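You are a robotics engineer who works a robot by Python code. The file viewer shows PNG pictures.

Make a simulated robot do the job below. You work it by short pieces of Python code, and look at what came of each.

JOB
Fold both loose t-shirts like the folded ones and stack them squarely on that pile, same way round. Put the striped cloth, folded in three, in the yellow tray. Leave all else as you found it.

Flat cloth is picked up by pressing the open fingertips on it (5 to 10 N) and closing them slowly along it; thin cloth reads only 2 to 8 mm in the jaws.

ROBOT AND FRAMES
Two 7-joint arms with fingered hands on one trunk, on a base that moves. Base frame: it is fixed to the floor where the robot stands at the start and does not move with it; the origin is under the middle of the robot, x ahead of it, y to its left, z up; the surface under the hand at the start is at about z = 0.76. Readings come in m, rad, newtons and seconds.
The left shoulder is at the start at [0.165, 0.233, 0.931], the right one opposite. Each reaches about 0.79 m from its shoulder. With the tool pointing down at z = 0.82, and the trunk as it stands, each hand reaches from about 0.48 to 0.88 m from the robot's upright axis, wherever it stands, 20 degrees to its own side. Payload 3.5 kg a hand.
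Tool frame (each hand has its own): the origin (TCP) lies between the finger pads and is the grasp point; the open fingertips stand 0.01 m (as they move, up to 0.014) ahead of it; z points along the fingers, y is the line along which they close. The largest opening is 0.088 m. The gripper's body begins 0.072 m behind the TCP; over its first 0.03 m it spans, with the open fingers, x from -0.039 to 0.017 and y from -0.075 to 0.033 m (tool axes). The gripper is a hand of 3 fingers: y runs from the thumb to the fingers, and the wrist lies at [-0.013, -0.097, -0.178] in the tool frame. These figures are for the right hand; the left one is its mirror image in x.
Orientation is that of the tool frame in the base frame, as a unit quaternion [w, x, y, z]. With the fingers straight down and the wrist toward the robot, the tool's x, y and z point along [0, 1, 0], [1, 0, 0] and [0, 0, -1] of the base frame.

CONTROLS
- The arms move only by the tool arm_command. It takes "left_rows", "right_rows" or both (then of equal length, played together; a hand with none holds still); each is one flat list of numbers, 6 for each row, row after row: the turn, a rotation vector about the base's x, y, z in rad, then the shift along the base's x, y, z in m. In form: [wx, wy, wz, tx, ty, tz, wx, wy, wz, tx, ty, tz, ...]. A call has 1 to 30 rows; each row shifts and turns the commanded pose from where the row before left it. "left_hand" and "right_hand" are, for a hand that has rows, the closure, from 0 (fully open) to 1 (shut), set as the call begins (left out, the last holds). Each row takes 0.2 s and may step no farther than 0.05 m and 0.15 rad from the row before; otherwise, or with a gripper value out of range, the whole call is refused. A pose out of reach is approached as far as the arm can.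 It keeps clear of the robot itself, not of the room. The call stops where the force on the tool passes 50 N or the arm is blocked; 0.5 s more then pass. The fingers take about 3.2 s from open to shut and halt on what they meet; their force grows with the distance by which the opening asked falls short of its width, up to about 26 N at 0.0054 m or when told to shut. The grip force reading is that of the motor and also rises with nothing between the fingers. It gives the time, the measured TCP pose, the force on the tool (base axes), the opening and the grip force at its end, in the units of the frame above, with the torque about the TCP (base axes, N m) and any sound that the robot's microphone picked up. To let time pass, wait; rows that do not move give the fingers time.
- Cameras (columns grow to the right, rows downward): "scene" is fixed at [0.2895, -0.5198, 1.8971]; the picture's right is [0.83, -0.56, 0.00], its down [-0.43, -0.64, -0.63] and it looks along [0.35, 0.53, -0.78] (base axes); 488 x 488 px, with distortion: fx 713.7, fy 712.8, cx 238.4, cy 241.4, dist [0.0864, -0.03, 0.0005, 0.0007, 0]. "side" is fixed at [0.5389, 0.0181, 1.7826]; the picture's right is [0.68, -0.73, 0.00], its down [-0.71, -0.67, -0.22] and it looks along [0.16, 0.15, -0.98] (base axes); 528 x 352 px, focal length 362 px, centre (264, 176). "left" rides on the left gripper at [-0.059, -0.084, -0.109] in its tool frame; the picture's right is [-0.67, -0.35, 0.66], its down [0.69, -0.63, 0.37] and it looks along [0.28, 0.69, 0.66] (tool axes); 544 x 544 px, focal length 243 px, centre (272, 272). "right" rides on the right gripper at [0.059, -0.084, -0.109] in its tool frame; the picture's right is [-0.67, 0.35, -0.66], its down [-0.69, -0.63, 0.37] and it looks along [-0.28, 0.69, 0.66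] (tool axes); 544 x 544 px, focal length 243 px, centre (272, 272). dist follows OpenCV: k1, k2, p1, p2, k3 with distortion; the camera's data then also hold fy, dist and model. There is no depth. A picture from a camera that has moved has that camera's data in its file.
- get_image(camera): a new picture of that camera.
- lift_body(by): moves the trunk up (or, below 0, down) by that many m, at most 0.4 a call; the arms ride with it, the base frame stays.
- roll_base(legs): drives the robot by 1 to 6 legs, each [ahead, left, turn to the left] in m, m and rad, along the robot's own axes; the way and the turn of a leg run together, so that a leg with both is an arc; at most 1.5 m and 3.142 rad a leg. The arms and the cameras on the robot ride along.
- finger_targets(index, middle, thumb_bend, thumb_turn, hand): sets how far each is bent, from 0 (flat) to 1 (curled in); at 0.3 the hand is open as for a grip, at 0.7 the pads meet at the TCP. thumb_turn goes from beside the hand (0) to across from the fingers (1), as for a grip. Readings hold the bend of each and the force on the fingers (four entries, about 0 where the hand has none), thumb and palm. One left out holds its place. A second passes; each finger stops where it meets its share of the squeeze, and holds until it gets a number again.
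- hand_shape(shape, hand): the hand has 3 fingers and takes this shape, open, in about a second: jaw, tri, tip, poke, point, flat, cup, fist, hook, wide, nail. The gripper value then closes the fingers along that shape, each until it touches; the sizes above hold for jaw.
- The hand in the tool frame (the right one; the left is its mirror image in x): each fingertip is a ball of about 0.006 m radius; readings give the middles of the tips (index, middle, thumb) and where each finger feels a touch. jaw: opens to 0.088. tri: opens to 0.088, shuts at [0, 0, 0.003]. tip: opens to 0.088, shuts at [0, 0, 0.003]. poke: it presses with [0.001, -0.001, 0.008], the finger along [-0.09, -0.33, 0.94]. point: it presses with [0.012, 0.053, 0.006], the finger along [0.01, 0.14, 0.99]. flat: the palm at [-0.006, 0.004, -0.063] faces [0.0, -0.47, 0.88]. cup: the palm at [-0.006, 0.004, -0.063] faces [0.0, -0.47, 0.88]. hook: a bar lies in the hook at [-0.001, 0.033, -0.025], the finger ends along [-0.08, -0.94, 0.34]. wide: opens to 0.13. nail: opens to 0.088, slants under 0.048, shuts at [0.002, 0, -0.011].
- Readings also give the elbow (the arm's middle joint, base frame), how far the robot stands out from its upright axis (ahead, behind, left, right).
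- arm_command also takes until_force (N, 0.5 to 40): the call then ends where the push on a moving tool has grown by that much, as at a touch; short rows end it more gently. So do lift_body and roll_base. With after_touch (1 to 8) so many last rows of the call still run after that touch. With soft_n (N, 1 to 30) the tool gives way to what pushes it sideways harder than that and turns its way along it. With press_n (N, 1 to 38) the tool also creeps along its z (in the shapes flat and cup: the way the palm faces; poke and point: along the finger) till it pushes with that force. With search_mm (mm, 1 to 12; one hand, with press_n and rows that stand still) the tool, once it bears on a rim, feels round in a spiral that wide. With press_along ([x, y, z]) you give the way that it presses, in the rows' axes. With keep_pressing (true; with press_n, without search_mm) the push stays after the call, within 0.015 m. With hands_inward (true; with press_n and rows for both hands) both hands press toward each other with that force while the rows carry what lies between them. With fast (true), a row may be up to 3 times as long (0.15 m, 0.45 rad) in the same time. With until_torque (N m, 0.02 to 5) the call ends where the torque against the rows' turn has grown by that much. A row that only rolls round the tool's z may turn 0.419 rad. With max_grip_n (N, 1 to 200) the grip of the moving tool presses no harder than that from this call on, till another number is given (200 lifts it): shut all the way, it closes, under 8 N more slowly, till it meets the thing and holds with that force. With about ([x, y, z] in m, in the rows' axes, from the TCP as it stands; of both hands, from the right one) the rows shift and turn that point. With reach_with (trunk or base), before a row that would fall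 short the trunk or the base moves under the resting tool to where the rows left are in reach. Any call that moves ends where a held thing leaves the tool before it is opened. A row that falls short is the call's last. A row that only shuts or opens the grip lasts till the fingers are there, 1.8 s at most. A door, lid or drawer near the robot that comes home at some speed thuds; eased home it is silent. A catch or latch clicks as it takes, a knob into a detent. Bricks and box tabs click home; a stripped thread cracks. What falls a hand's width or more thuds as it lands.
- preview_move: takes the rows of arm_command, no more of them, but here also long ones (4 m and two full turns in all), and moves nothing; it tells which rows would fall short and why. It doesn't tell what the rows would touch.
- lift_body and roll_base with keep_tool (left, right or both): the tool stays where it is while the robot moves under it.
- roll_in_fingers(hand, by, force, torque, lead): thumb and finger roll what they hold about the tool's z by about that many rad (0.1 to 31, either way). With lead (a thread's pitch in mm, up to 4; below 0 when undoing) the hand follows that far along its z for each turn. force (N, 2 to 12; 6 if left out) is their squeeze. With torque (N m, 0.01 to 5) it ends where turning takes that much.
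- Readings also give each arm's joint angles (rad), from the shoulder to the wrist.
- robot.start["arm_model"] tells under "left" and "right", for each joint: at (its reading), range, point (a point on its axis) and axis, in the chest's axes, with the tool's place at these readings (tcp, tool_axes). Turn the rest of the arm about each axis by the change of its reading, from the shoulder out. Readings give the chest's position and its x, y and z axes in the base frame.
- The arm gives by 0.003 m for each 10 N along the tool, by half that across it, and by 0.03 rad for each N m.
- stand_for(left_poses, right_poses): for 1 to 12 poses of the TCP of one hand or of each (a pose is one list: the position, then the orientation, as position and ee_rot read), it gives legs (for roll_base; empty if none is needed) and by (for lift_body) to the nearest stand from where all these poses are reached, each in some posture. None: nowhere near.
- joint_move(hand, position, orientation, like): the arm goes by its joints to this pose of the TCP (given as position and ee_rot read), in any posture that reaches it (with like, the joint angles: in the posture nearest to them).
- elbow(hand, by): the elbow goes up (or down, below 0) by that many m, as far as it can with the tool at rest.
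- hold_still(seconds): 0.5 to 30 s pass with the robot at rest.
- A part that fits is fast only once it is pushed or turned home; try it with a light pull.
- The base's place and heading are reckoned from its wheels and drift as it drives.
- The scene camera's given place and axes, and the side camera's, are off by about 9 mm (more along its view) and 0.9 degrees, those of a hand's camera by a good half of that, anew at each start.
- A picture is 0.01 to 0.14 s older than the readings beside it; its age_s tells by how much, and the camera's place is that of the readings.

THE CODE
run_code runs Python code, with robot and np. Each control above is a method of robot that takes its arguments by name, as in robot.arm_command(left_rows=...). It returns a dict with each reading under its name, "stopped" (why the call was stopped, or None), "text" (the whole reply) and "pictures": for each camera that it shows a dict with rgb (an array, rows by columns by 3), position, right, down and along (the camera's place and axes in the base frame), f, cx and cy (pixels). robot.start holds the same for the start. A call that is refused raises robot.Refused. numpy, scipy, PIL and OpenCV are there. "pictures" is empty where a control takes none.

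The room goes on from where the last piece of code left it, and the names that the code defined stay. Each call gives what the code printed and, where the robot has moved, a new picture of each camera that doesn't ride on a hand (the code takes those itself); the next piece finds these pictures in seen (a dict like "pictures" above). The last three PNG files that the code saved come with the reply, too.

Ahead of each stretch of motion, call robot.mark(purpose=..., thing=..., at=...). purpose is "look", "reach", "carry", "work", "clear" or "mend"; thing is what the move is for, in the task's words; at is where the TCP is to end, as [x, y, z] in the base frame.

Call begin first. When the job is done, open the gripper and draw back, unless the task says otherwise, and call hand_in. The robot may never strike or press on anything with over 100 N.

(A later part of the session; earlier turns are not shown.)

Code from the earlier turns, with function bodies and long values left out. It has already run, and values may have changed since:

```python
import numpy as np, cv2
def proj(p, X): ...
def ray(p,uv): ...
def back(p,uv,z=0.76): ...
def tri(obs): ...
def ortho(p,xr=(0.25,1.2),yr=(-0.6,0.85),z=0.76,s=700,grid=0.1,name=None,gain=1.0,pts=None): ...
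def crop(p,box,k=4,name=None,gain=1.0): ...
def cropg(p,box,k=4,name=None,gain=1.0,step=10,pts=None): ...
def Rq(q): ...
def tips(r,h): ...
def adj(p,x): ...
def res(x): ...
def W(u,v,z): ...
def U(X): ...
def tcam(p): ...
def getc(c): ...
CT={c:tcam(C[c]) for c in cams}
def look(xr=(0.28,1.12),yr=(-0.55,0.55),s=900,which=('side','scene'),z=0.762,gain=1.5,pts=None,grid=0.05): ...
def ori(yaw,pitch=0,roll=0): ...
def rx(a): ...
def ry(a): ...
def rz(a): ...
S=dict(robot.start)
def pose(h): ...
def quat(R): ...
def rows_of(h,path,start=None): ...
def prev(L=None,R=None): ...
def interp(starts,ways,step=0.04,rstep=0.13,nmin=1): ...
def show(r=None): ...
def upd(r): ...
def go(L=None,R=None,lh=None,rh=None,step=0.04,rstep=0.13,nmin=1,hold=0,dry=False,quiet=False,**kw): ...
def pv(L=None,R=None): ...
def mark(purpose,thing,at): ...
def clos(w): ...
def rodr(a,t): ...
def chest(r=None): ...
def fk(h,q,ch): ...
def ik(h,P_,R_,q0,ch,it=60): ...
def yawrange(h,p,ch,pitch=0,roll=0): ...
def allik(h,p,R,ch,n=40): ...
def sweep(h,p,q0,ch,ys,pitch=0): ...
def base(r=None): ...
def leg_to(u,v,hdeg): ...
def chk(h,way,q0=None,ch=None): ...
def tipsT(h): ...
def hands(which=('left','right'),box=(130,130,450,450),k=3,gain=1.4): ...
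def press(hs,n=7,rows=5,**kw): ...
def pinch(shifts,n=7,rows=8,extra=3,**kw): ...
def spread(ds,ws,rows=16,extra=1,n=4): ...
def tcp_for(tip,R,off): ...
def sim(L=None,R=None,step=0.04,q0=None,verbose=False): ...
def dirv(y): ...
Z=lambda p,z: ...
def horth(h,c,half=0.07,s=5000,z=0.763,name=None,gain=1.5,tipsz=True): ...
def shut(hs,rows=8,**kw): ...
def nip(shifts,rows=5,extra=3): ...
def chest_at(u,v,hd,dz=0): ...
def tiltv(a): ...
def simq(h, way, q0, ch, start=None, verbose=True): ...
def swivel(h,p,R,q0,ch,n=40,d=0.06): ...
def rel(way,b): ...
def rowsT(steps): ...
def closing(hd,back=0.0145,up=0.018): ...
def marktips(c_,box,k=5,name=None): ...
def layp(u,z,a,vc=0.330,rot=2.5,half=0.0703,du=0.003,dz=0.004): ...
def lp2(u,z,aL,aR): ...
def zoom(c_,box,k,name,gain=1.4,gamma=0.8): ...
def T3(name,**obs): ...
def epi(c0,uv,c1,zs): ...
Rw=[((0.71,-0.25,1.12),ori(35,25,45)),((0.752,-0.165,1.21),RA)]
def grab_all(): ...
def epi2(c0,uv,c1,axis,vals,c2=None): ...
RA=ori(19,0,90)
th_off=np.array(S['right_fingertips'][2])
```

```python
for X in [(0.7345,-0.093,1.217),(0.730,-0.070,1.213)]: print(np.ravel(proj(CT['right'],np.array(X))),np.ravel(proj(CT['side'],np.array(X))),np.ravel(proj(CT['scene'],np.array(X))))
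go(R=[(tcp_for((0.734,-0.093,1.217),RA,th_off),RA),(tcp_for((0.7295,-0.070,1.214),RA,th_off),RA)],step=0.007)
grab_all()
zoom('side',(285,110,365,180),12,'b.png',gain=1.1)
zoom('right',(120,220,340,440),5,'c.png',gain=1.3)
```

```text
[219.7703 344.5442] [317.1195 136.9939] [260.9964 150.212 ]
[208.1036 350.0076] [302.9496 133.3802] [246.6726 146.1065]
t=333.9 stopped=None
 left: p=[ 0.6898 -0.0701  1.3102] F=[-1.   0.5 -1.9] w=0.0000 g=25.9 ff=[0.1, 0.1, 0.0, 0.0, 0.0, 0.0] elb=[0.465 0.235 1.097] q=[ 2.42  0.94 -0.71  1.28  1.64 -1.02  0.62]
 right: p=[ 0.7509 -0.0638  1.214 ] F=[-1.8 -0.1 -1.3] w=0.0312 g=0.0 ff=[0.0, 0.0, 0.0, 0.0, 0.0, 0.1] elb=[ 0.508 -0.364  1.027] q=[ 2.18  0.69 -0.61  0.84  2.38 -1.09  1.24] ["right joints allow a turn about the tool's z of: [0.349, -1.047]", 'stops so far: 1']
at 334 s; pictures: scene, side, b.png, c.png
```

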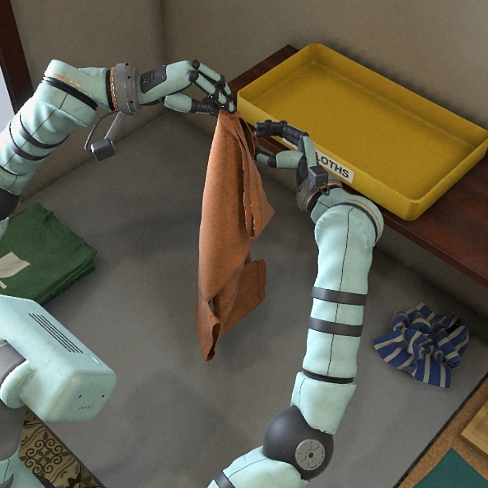

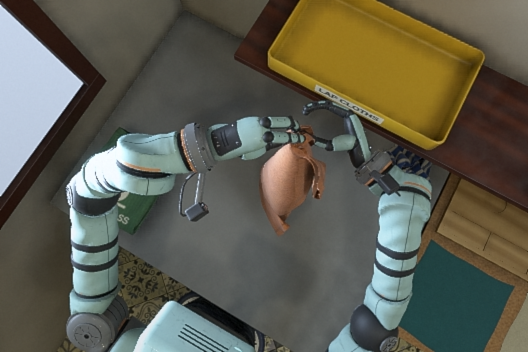

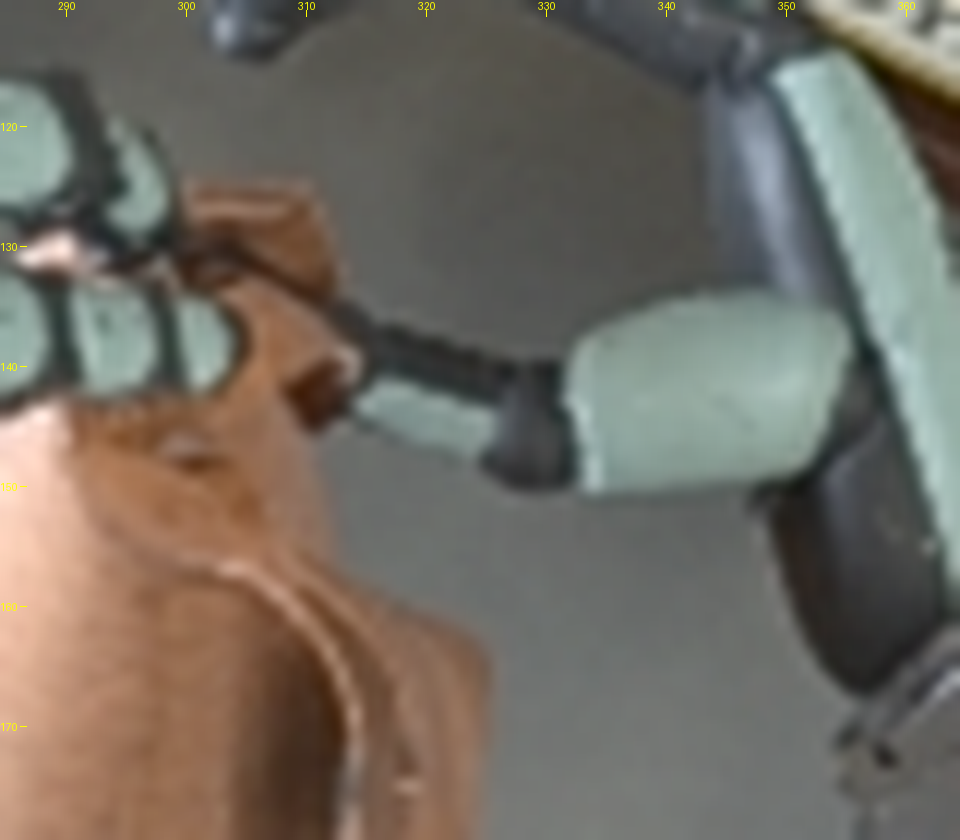

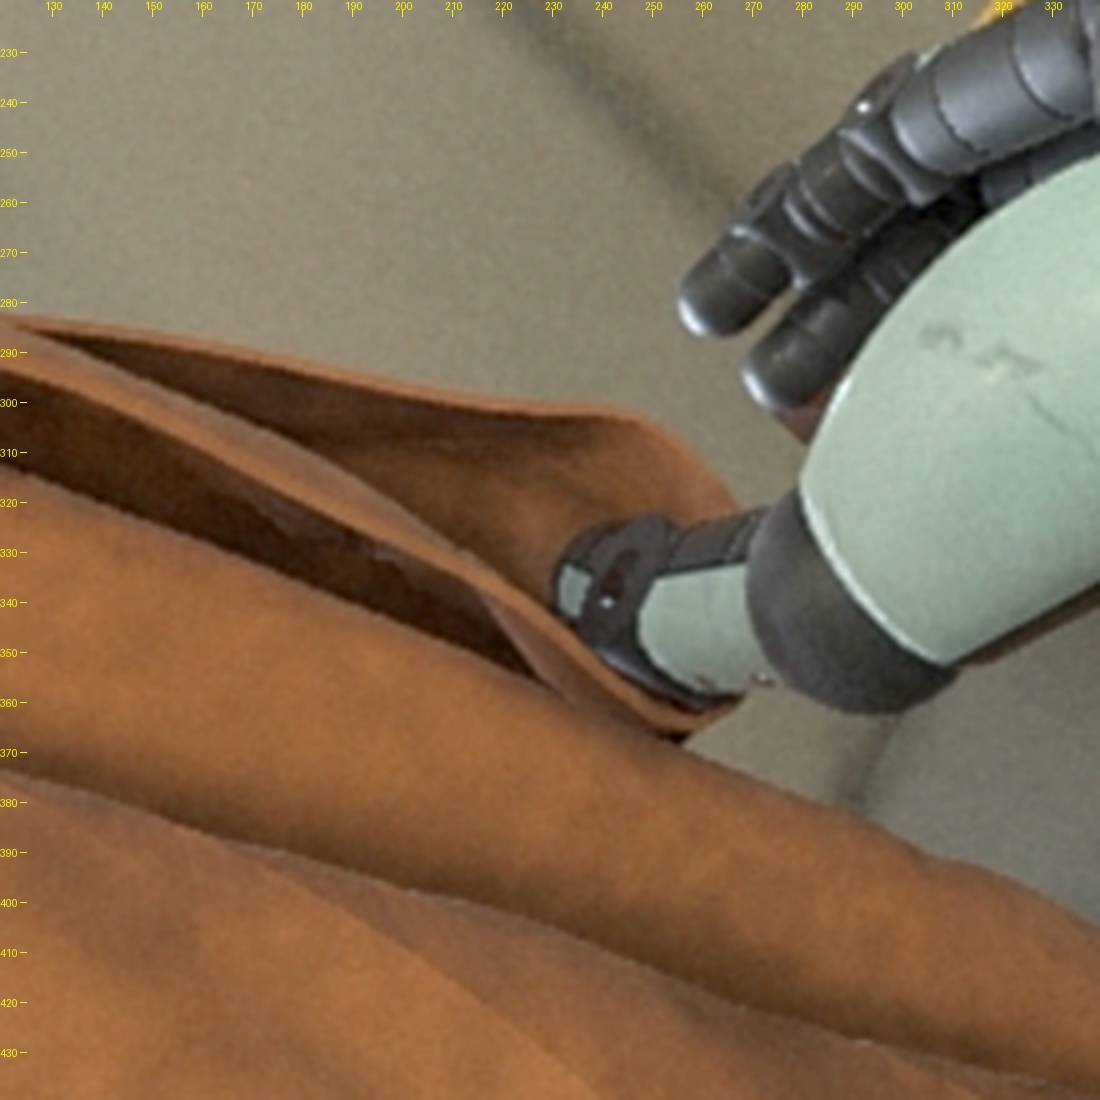

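```python
p_,R_=pose('right'); d=-0.010*R_[:,1]+0.006*R_[:,2]
r=nip({'right':d},rows=5,extra=4); print(S['right_fingertips'])
grab_all()
zoom('side',(285,110,365,180),12,'b.png',gain=1.1)
zoom('right',(120,220,340,440),5,'c.png',gain=1.3)
```

```text
t=336.4 stopped=None
 left: p=[ 0.6897 -0.0696  1.3102] F=[-0.2  0.7 -1.7] w=0.0000 g=25.2 ff=[0.0, 0.1, 0.0, 0.1, 0.0, 0.1] elb=[0.465 0.235 1.097] q=[ 2.42  0.94 -0.71  1.28  1.64 -1.02  0.62]
 right: p=[ 0.7394 -0.0608  1.2138] F=[-1.5 -1.6 -1.2] w=0.0000 g=25.8 ff=[0.0, 0.0, 0.0, 0.1, 0.0, 0.0] elb=[ 0.508 -0.374  1.023] q=[ 2.16  0.72 -0.63  0.94  2.36 -1.05  1.29] ["right joints allow a turn about the tool's z of: [0.524, -1.222]", 'stops so far: 1']
[[0.0056, -0.0026, 0.0016], [-0.0091, 0.0036, 0.0049], [-0.0035, -0.0042, 0.0031]]
at 336 s; pictures: scene, side, b.png, c.png
```

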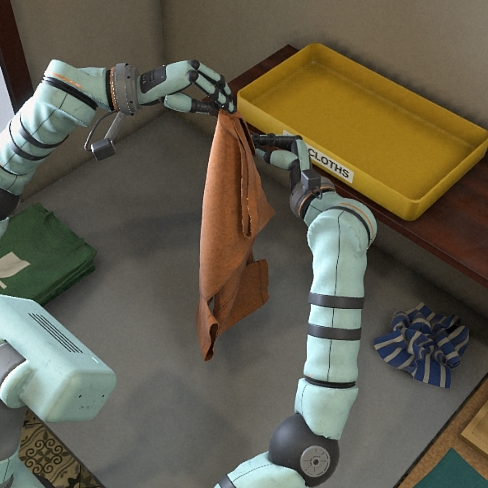

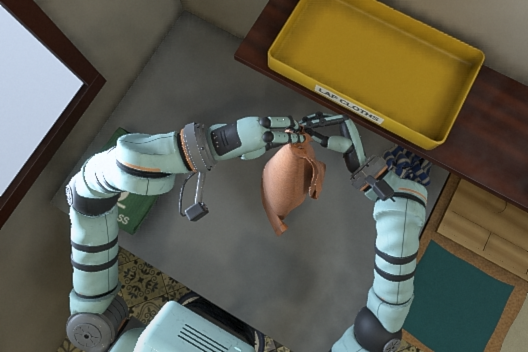

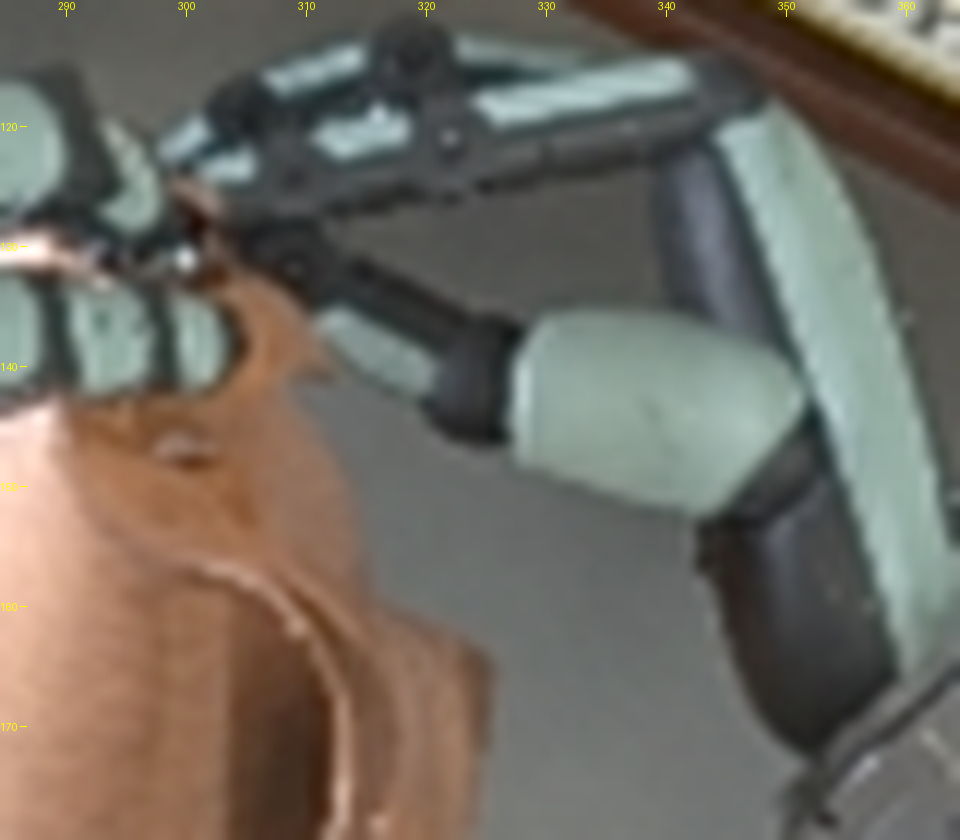

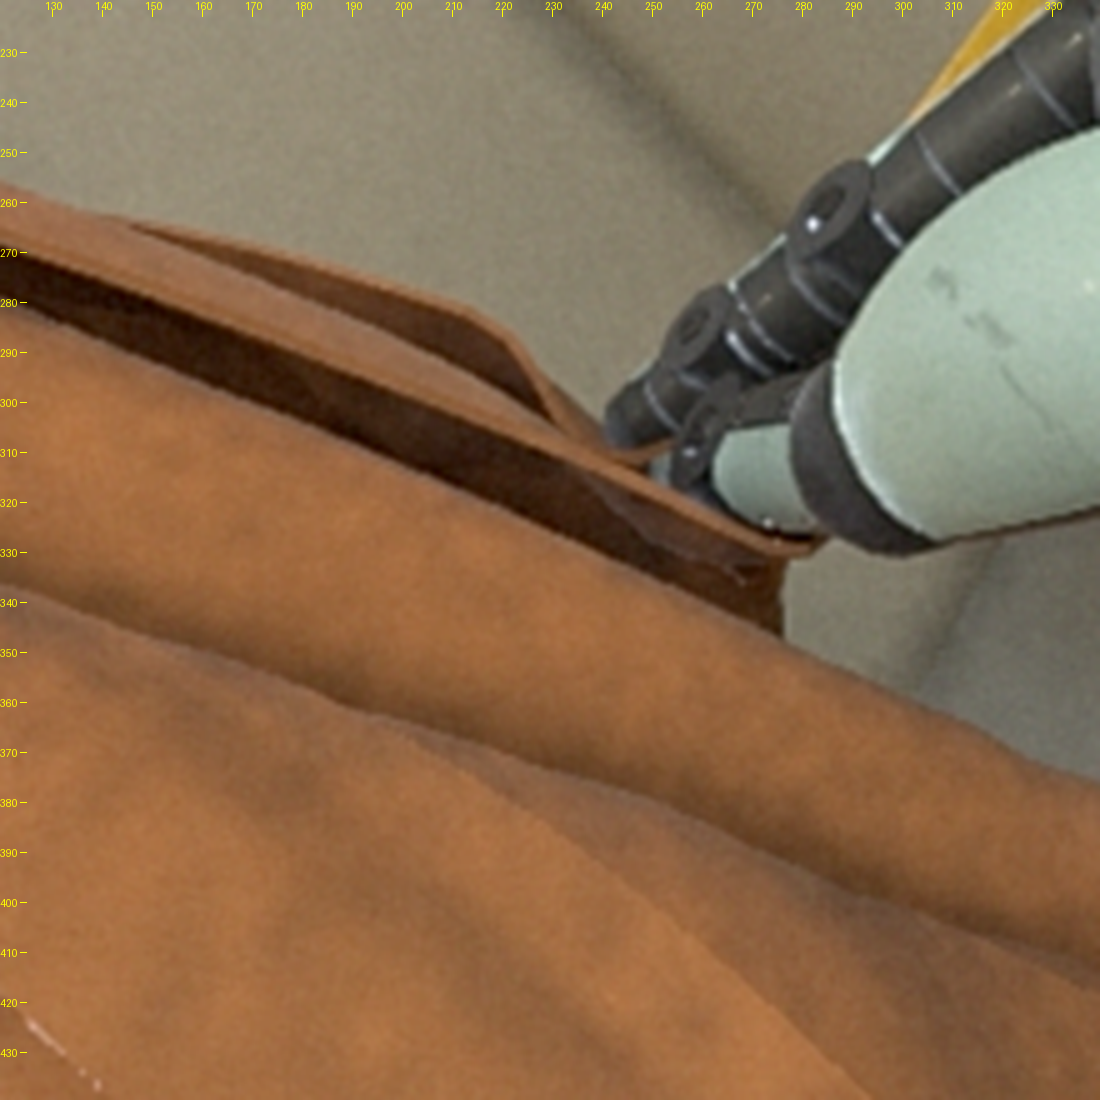

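```python
mark('work','orange t-shirt',(0.71,-0.15,1.30))
Lw=[((0.675,-0.065,1.285),ori(-45,58)),((0.665,-0.085,1.245),ori(-45,58))]
Rw=[((0.74,-0.125,1.25),ori(20,12,68)),((0.705,-0.15,1.30),ori(20,25,48))]
sim(L=Lw,R=Rw,step=0.015)
```

```text
left: maxerr 0.000 elbow zmin 1.062 v[0.24,0.27] end [0.47 0.27 1.06] wrist zmin 1.26 zmax 1.32 umax 0.55 vmax 0.09 qend [ 2.27  1.04 -0.74  1.62  1.45 -0.96  0.89] q4[1.30,1.62]
 right: maxerr 0.000 elbow zmin 1.034 v[-0.39,-0.38] end [ 0.44 -0.39  1.14] wrist zmin 1.22 zmax 1.37 umax 0.70 vmax -0.28 qend [ 2.62  0.87 -0.89  0.82  2.08 -1.49  1.34] q4[0.73,0.89]
10 rows: every row is in reach
at 336 s; pictures: scene, side
```

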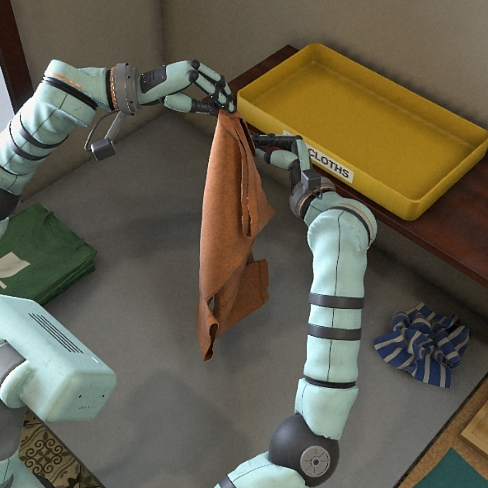

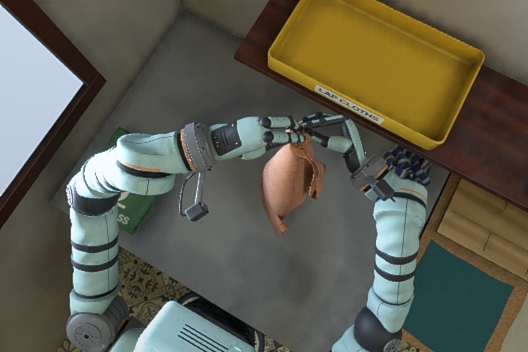

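```python
go(L=Lw,R=Rw,step=0.013)
grab_all()
zoom('scene',(170,70,340,380),3,'a.png',gain=1.2)
zoom('right',(0,150,394,544),3,'c.png',gain=1.2)
```

```text
t=340.5 stopped=None
 left: p=[ 0.6651 -0.0855  1.2446] F=[ 0.1 -0.1  0.1] w=0.0000 g=26.6 ff=[0.0, 0.1, 0.0, 0.1, 0.0, 0.0] elb=[0.468 0.268 1.064] q=[ 2.27  1.04 -0.73  1.63  1.45 -0.98  0.9 ]
 right: p=[ 0.7051 -0.1507  1.3003] F=[-1.   0.4 -1.9] w=0.0000 g=25.5 ff=[0.0, 0.0, 0.1, 0.0, 0.0, 0.1] elb=[ 0.44  -0.388  1.141] q=[ 2.62  0.86 -0.86  0.83  2.06 -1.52  1.36] ["left joints allow a turn about the tool's z of: [1.571, -1.745]", "right joints allow a turn about the tool's z of: [0.349, -1.047]", 'stops so far: 1']
at 341 s; pictures: scene, side, a.png, c.png
```

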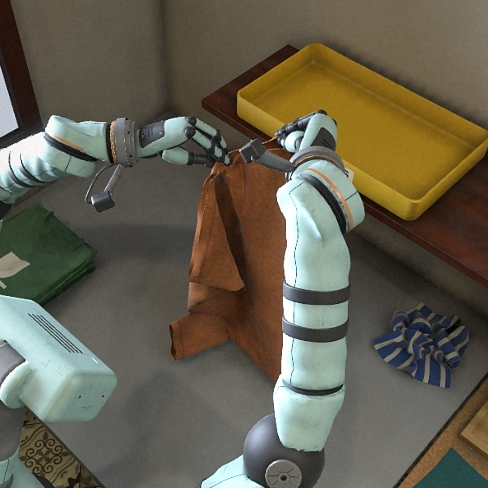

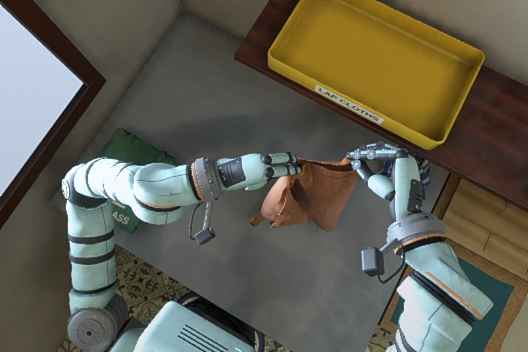

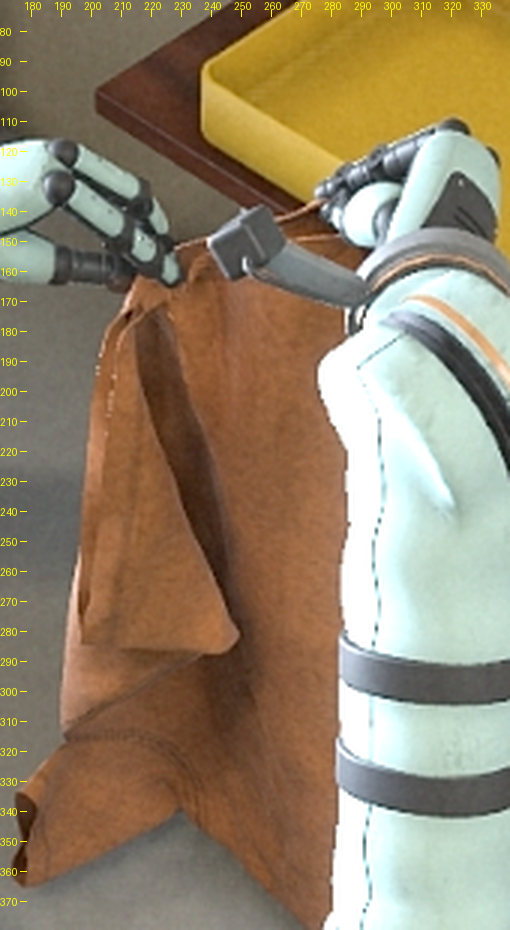

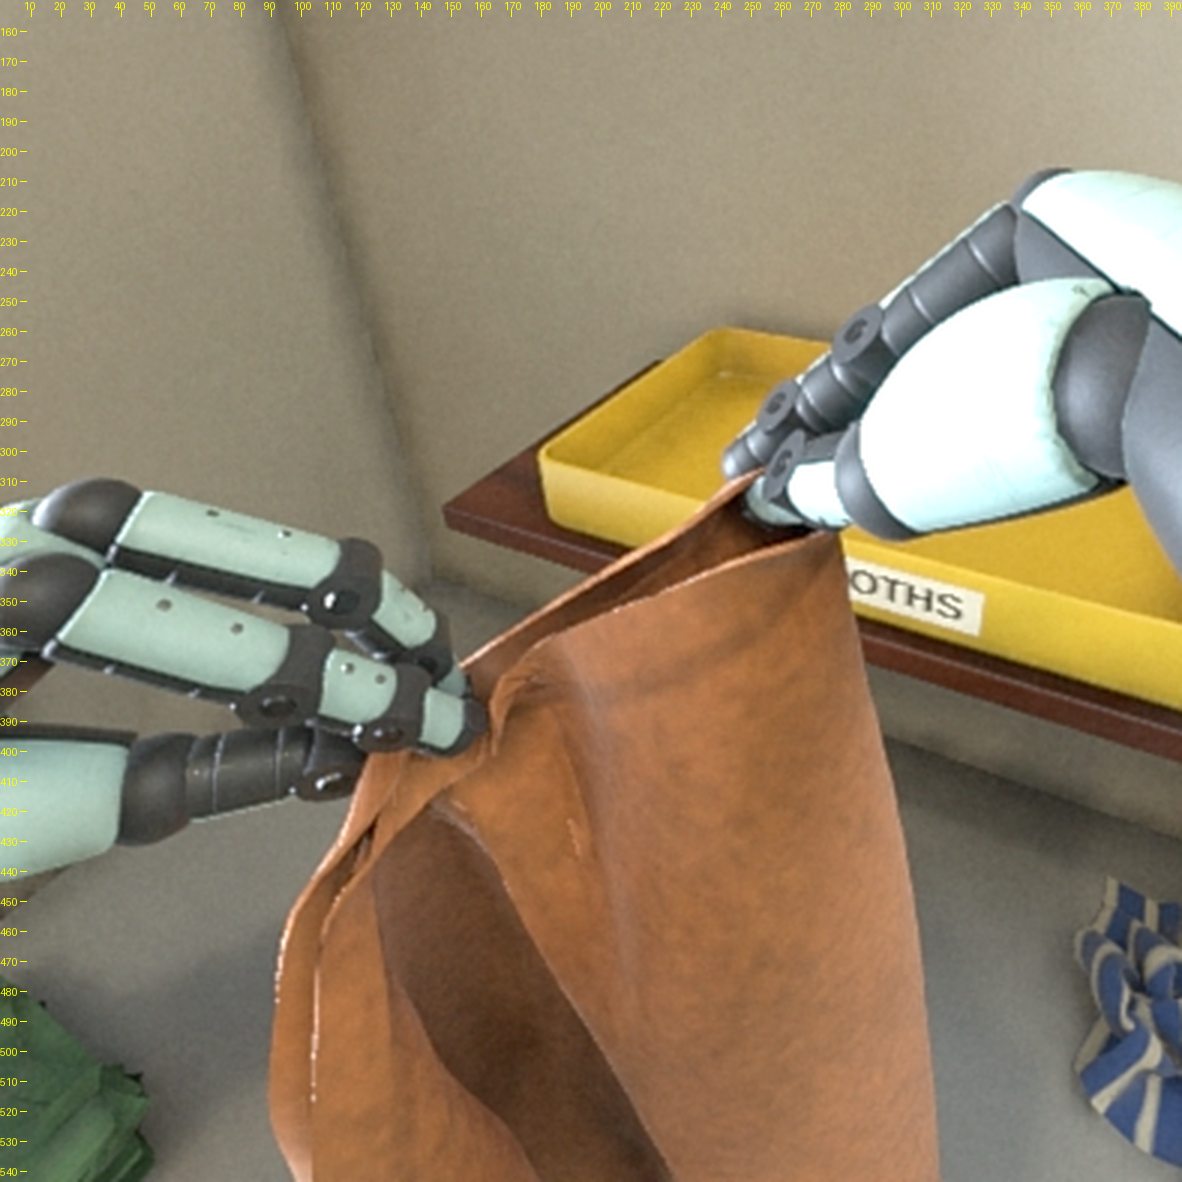

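```python
mark('clear','orange t-shirt',(0.60,0.02,1.12))
go(L=[((0.68,-0.115,1.228),ori(-45,52))],step=0.012,quiet=True)
go(L=[((0.68,-0.115,1.23),ori(-45,52))],lh=clos(0.04),nmin=2,hold=3,quiet=True)
Lw=[((0.645,-0.06,1.245),ori(-48,50)),((0.61,0.0,1.20),ori(-55,48)),((0.60,0.02,1.12),ori(-60,45))]
go(L=Lw,step=0.03)
grab_all()
zoom('scene',(170,100,340,420),3,'a.png',gain=1.2)
zoom('left',(0,0,544,544),2,'b.png',gain=1.2)
zoom('right',(0,150,394,544),3,'c.png',gain=1.2)
```

```text
t=346.4 stopped=None
 left: p=[0.5995 0.0205 1.1205] F=[-0.8 -0.6 -0.4] w=0.0411 g=0.0 ff=[0.1, 0.1, 0.0, 0.1, 0.0, 0.0] elb=[0.396 0.381 0.995] q=[ 1.79  1.45 -0.43  1.93  2.19 -0.95  0.36]
 right: p=[ 0.7053 -0.1503  1.3004] F=[-1.7 -0.7 -1.4] w=0.0000 g=26.0 ff=[0.1, 0.0, 0.0, 0.0, 0.1, 0.0] elb=[ 0.437 -0.39   1.143] q=[ 2.64  0.87 -0.91  0.82  2.1  -1.5   1.35] ["left joints allow a turn about the tool's z of: [1.222, -2.094]", 'stops so far: 1']
at 346 s; pictures: scene, side, a.png, b.png, c.png
```

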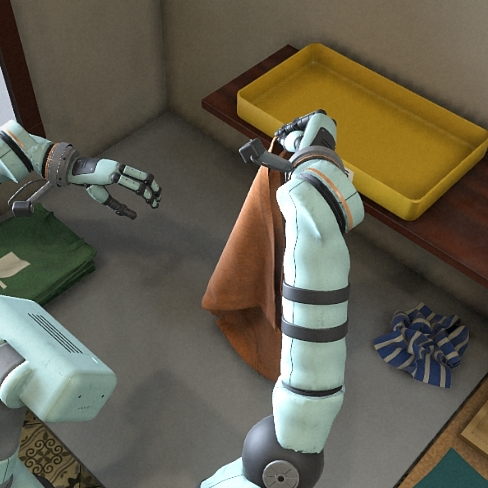

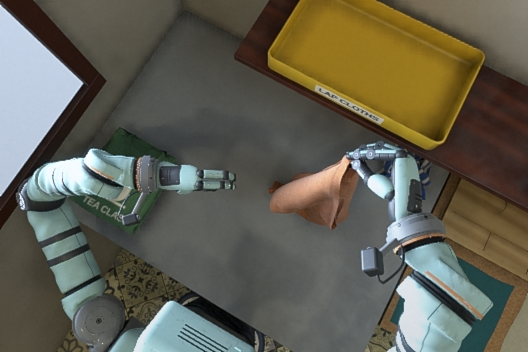

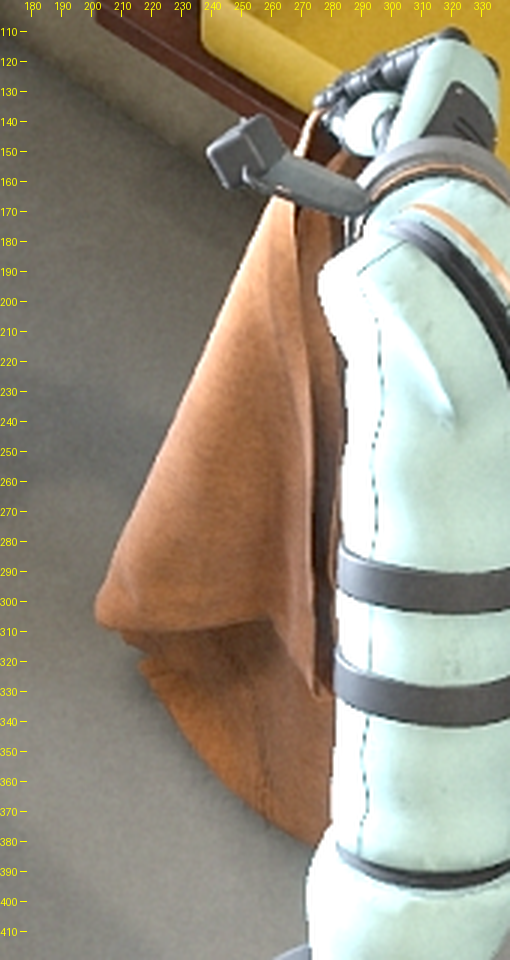

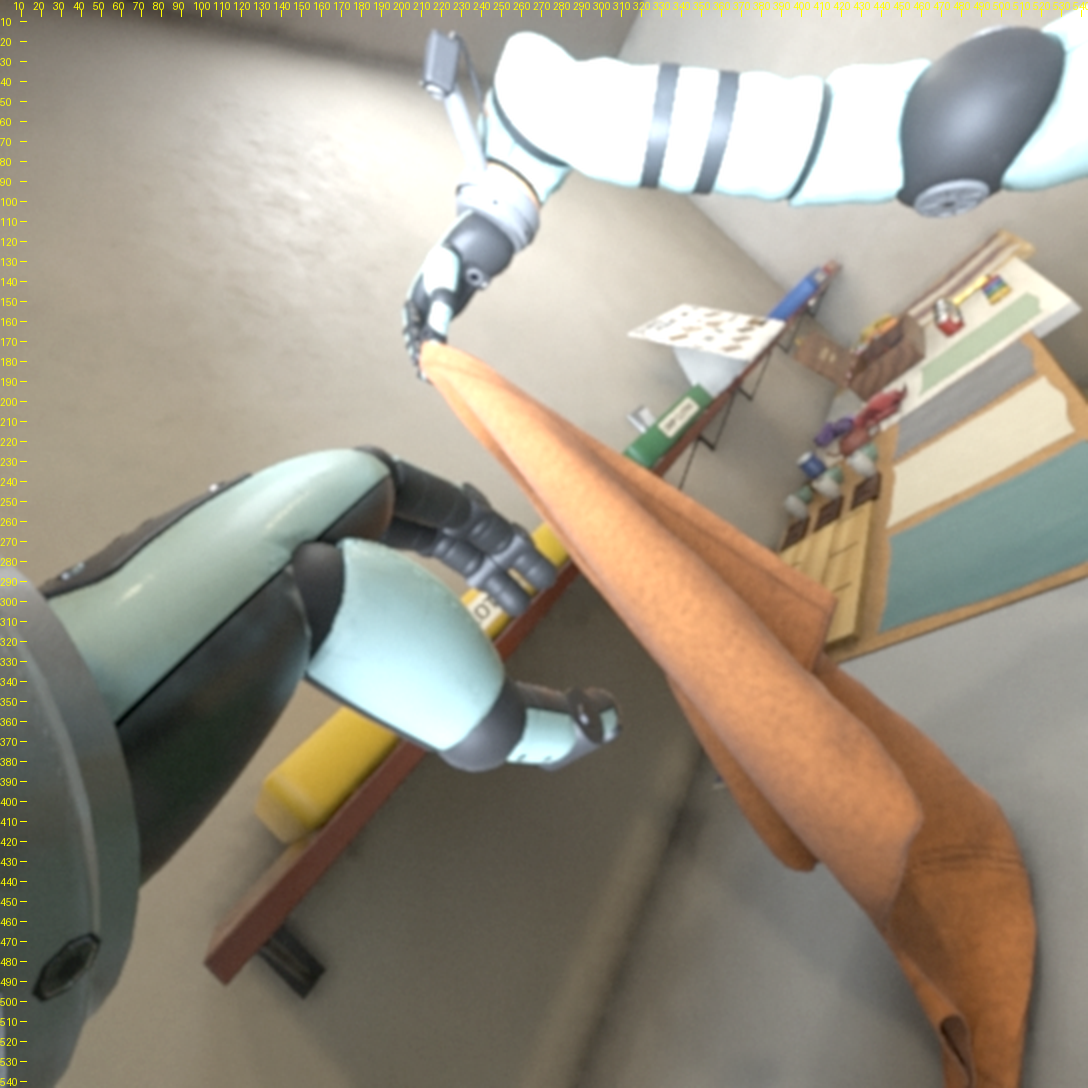

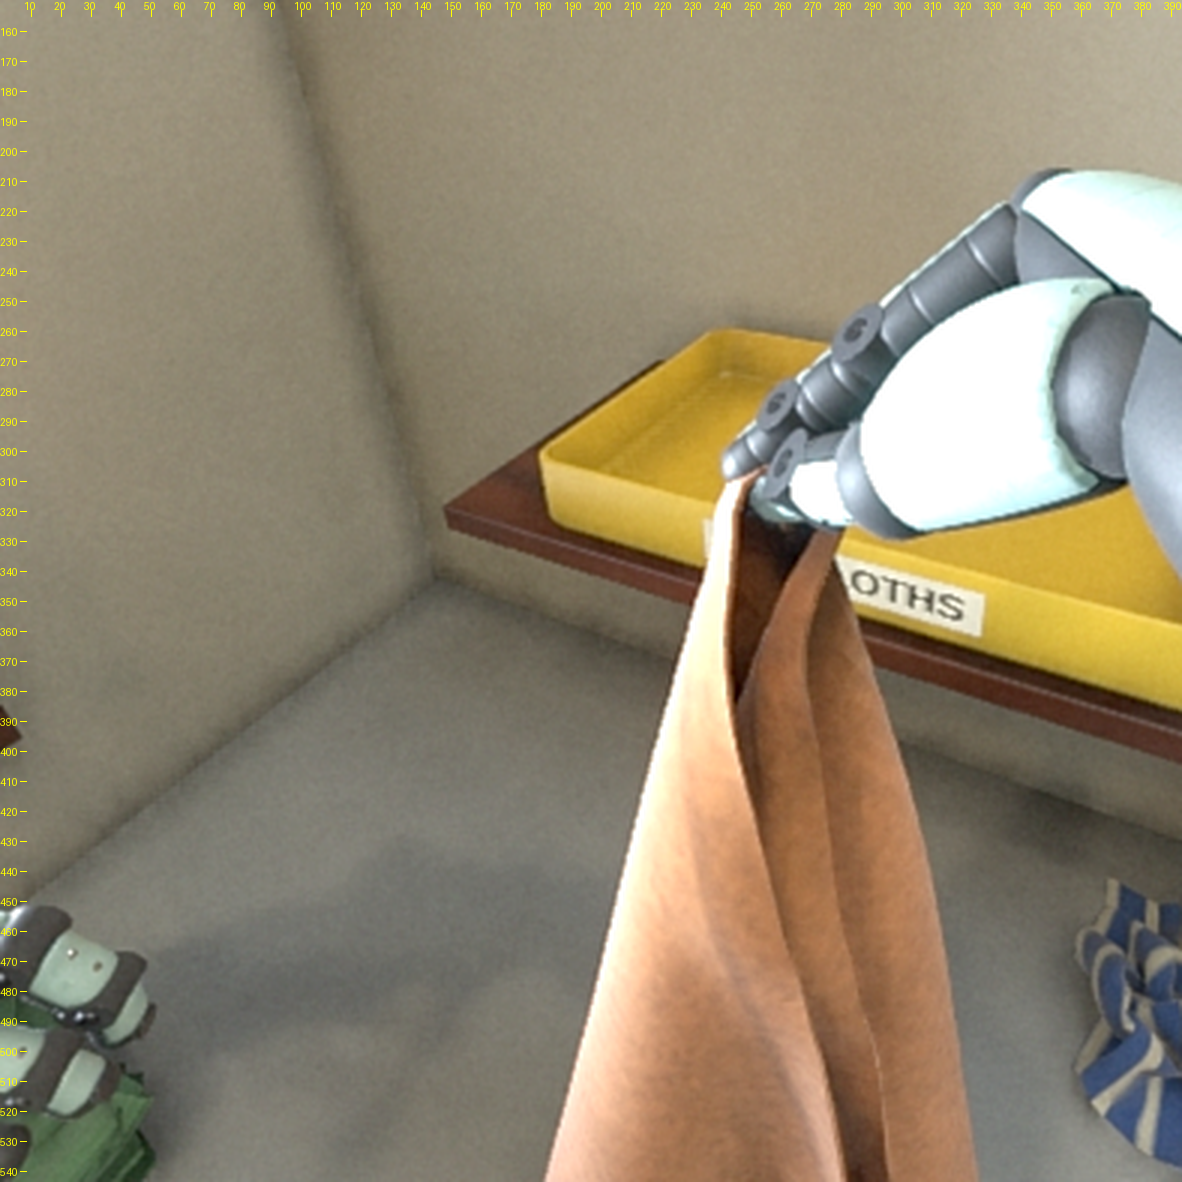

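```python
zoom('side',(260,145,370,240),10,'a.png',gain=1.2)
zoom('left',(320,230,480,430),6,'b.png',gain=1.1)
zoom('scene',(190,230,300,390),6,'c.png',gain=1.4)
T3('B',scene=(276,332),left=(417.5,301),side=(331,228))
T3('B sl',scene=(276,332),left=(417.5,301))
T3('fold',scene=(201,305),left=(461,408),side=(271,197))
```

```text
B [ 0.6527 -0.2118  0.9743] [0.0023 0.0014 0.0022]
B sl [ 0.652  -0.2131  0.9746] [0.0014 0.0014]
fold [ 0.6374 -0.0696  0.9302] [0.009  0.013  0.0202]
at 346 s; pictures: a.png, b.png, c.png
```

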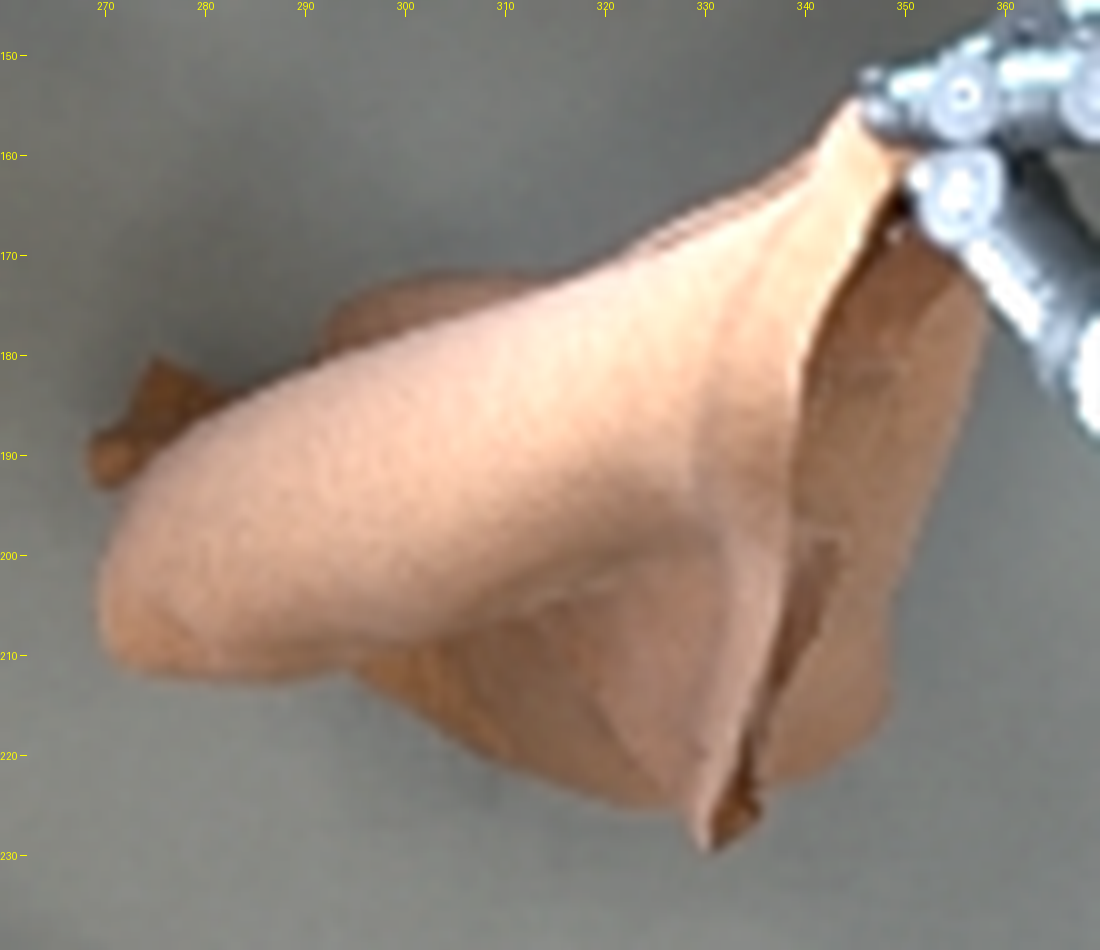

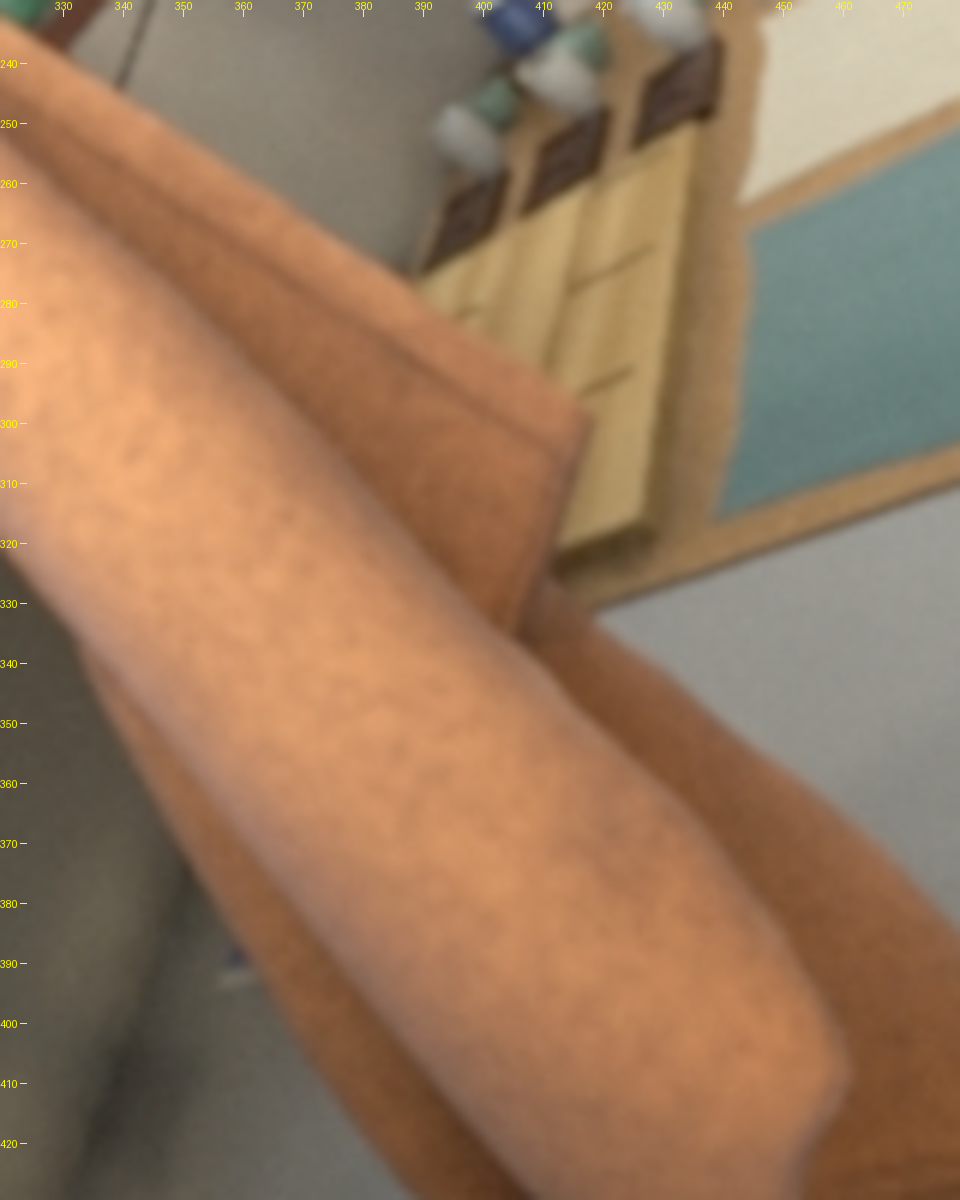

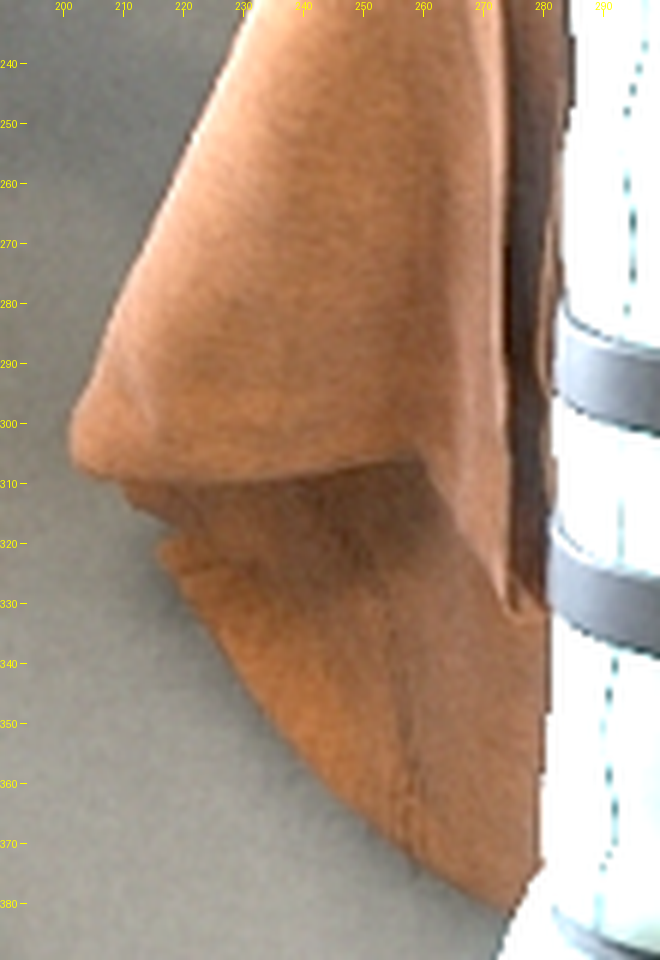

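```python
T3('root',scene=(259,305),side=(326,196),left=(405,336))
def short(t): return ' | '.join(l for l in t.split('\n') if 'fingertips at' not in l)[:260]
for b in [base(),(0.03,-0.16,15),(0.02,-0.2,25)]:
    c2=chest_at(*b)
    for (Rp,ry,ly) in [((0.72,-0.14,1.30),-45,60),((0.73,-0.12,1.28),-65,45),((0.72,-0.10,1.28),-25,80)]:
        Bp=np.array(Rp)+rz(ry-20)@np.array([-0.045,-0.05,-0.31])
        Rw=[(Rp,ori(ry,10,62))]
        Lw=[(Bp+np.array([-0.03,0.08,0.05]),ori(0,35,-35)),(Bp,ori(ly,0,-80))]
        print(np.round(b,2),ry,ly,np.round(Bp,3))
        simq('right',Rw,S['right_joint angles'],c2); simq('left',Lw,S['left_joint angles'],c2)
        print('     ',short(prev(rel(Lw,b),rel(Rw*2,b))))
```

```text
root [ 0.6899 -0.1643  0.9625] [0.0157 0.0239 0.0124]
[ 0.06 -0.09 -0.36] -45 60 [ 0.656 -0.12   0.99 ]
   right: err 0.000 elb z[1.14,1.18] v[-0.40,-0.34] end [ 0.41 -0.34  1.18] wrist vmax -0.15 end [ 0.53 -0.15  1.36] q [ 2.86  0.75 -1.37  0.99  1.72 -1.78  2.62]
   left: err 0.000 elb z[0.77,1.04] v[0.05,0.39] end [0.47 0.05 0.77] wrist vmax 0.18 end [ 0.45 -0.12  1.01] q [ 1.48  0.03 -0.51  2.04  0.3  -2.43  2.96]
      every row is in reach
[ 0.06 -0.09 -0.36] -65 45 [ 0.676 -0.08   0.97 ]
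   right: err 0.000 elb z[1.14,1.18] v[-0.40,-0.26] end [ 0.4  -0.26  1.18] wrist vmax -0.07 end [ 0.54 -0.07  1.34] q [ 2.9   0.46 -1.51  0.69  1.74 -2.03  2.89]
   left: err 0.000 elb z[0.79,1.01] v[0.18,0.40] end [0.49 0.18 0.79] wrist vmax 0.19 end [ 0.48 -0.02  0.99] q [ 1.42  0.47 -0.51  2.21  0.65 -2.1   2.96]
      every row is in reach
[ 0.06 -0.09 -0.36] -25 80 [ 0.653 -0.104  0.97 ]
   right: err 0.000 elb z[1.14,1.16] v[-0.40,-0.37] end [ 0.43 -0.37  1.16] wrist vmax -0.18 end [ 0.54 -0.18  1.34] q [ 2.75  0.82 -1.24  1.09  1.74 -1.5   2.34]
   left: err 0.003 elb z[0.76,1.02] v[0.00,0.39] end [0.43 0.   0.76] wrist vmax 0.18 end [ 0.46 -0.17  0.99] q [ 1.42 -0.18 -0.5   1.86 -0.16 -2.46  2.96]
      every row is in reach
[ 0.03 -0.16 15.  ] -45 60 [ 0.656 -0.12   0.99 ]
   right: err 0.000 elb z[1.14,1.18] v[-0.39,-0.36] end [ 0.44 -0.36  1.18] wrist vmax -0.15 end [ 0.53 -0.15  1.36] q [ 2.86  0.91 -1.42  1.07  1.7  -1.96  2.74]
   left: err 0.000 elb z[0.81,1.02] v[0.09,0.38] end [0.41 0.09 0.81] wrist vmax 0.21 end [ 0.45 -0.12  1.01] q [ 1.62  0.07 -0.62  1.83  0.39 -2.09  2.96]
      every row is in reach
[ 0.03 -0.16 15.  ] -65 45 [ 0.676 -0.08   0.97 ]
   right: err 0.005 elb z[1.14,1.18] v[-0.38,-0.26] end [ 0.42 -0.26  1.18] wrist vmax -0.07 end [ 0.55 -0.07  1.35] q [ 2.93  0.6  -1.76  0.71  1.84 -2.1   2.96]
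   left: err 0.000 elb z[0.86,1.00] v[0.22,0.38] end [0.4  0.22 0.86] wrist vmax 0.22 end [ 0.48 -0.02  0.99] q [ 1.67  0.54 -0.78  1.93  0.63 -1.6   2.96]
      every row is in reach
[ 0.03 -0.16 15.  ] -25 80 [ 0.653 -0.104  0.97 ]
   right: err 0.000 elb z[1.14,1.15] v[-0.39,-0.36] end [ 0.46 -0.38  1.15] wrist vmax -0.18 end [ 0.54 -0.18  1.34] q [ 2.74  1.   -1.29  1.17  1.69 -1.66  2.46]
   left: err 0.000 elb z[0.78,1.00] v[0.02,0.38] end [0.38 0.02 0.78] wrist vmax 0.21 end [ 0.46 -0.17  0.99] q [ 1.53 -0.21 -0.54  1.66 -0.06 -2.22  2.96]
      every row is in reach
[ 0.02 -0.2  25.  ] -45 60 [ 0.656 -0.12   0.99 ]
   right: err 0.000 elb z[1.14,1.17] v[-0.38,-0.33] end [ 0.47 -0.36  1.17] wrist vmax -0.15 end [ 0.53 -0.15  1.36] q [ 2.87  1.04 -1.45  1.14  1.7  -2.1   2.82]
   left: err 0.000 elb z[0.84,1.01] v[0.10,0.37] end [0.36 0.1  0.84] wrist vmax 0.22 end [ 0.45 -0.12  1.01] q [ 1.74  0.06 -0.71  1.67  0.43 -1.85  2.96]
      every row is in reach
[ 0.02 -0.2  25.  ] -65 45 [ 0.676 -0.08   0.97 ]
   right: err 0.015 elb z[1.14,1.19] v[-0.36,-0.26] end [ 0.43 -0.26  1.19] wrist vmax -0.06 end [ 0.55 -0.06  1.36] q [ 2.93  0.69 -1.83  0.68  1.84 -2.16  2.96]
   left: err 0.000 elb z[0.86,1.00] v[0.20,0.37] end [0.34 0.2  0.86] wrist vmax 0.23 end [ 0.48 -0.02  0.99] q [ 1.74  0.4  -0.81  1.71  0.58 -1.33  2.8 ]
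      every row is in reach
[ 0.02 -0.2  25.  ] -25 80 [ 0.653 -0.104  0.97 ]
   right: err 0.000 elb z[1.14,1.15] v[-0.38,-0.33] end [ 0.49 -0.38  1.15] wrist vmax -0.17 end [ 0.54 -0.18  1.34] q [ 2.75  1.13 -1.31  1.24  1.68 -1.78  2.54]
   left: err 0.000 elb z[0.81,1.00] v[0.02,0.37] end [0.34 0.02 0.81] wrist vmax 0.23 end [ 0.46 -0.17  0.99] q [ 1.62 -0.24 -0.58  1.5  -0.01 -2.04  2.96]
      left hand would fall short: row 2 (row 2: the arm would meet the robot's body; short by 0.003 m and 0.035 rad; another posture of the arm reaches the last pose; with reach_with the robot looks for a place from which the rows are in reach)
at 348 s; pictures: scene, side
```

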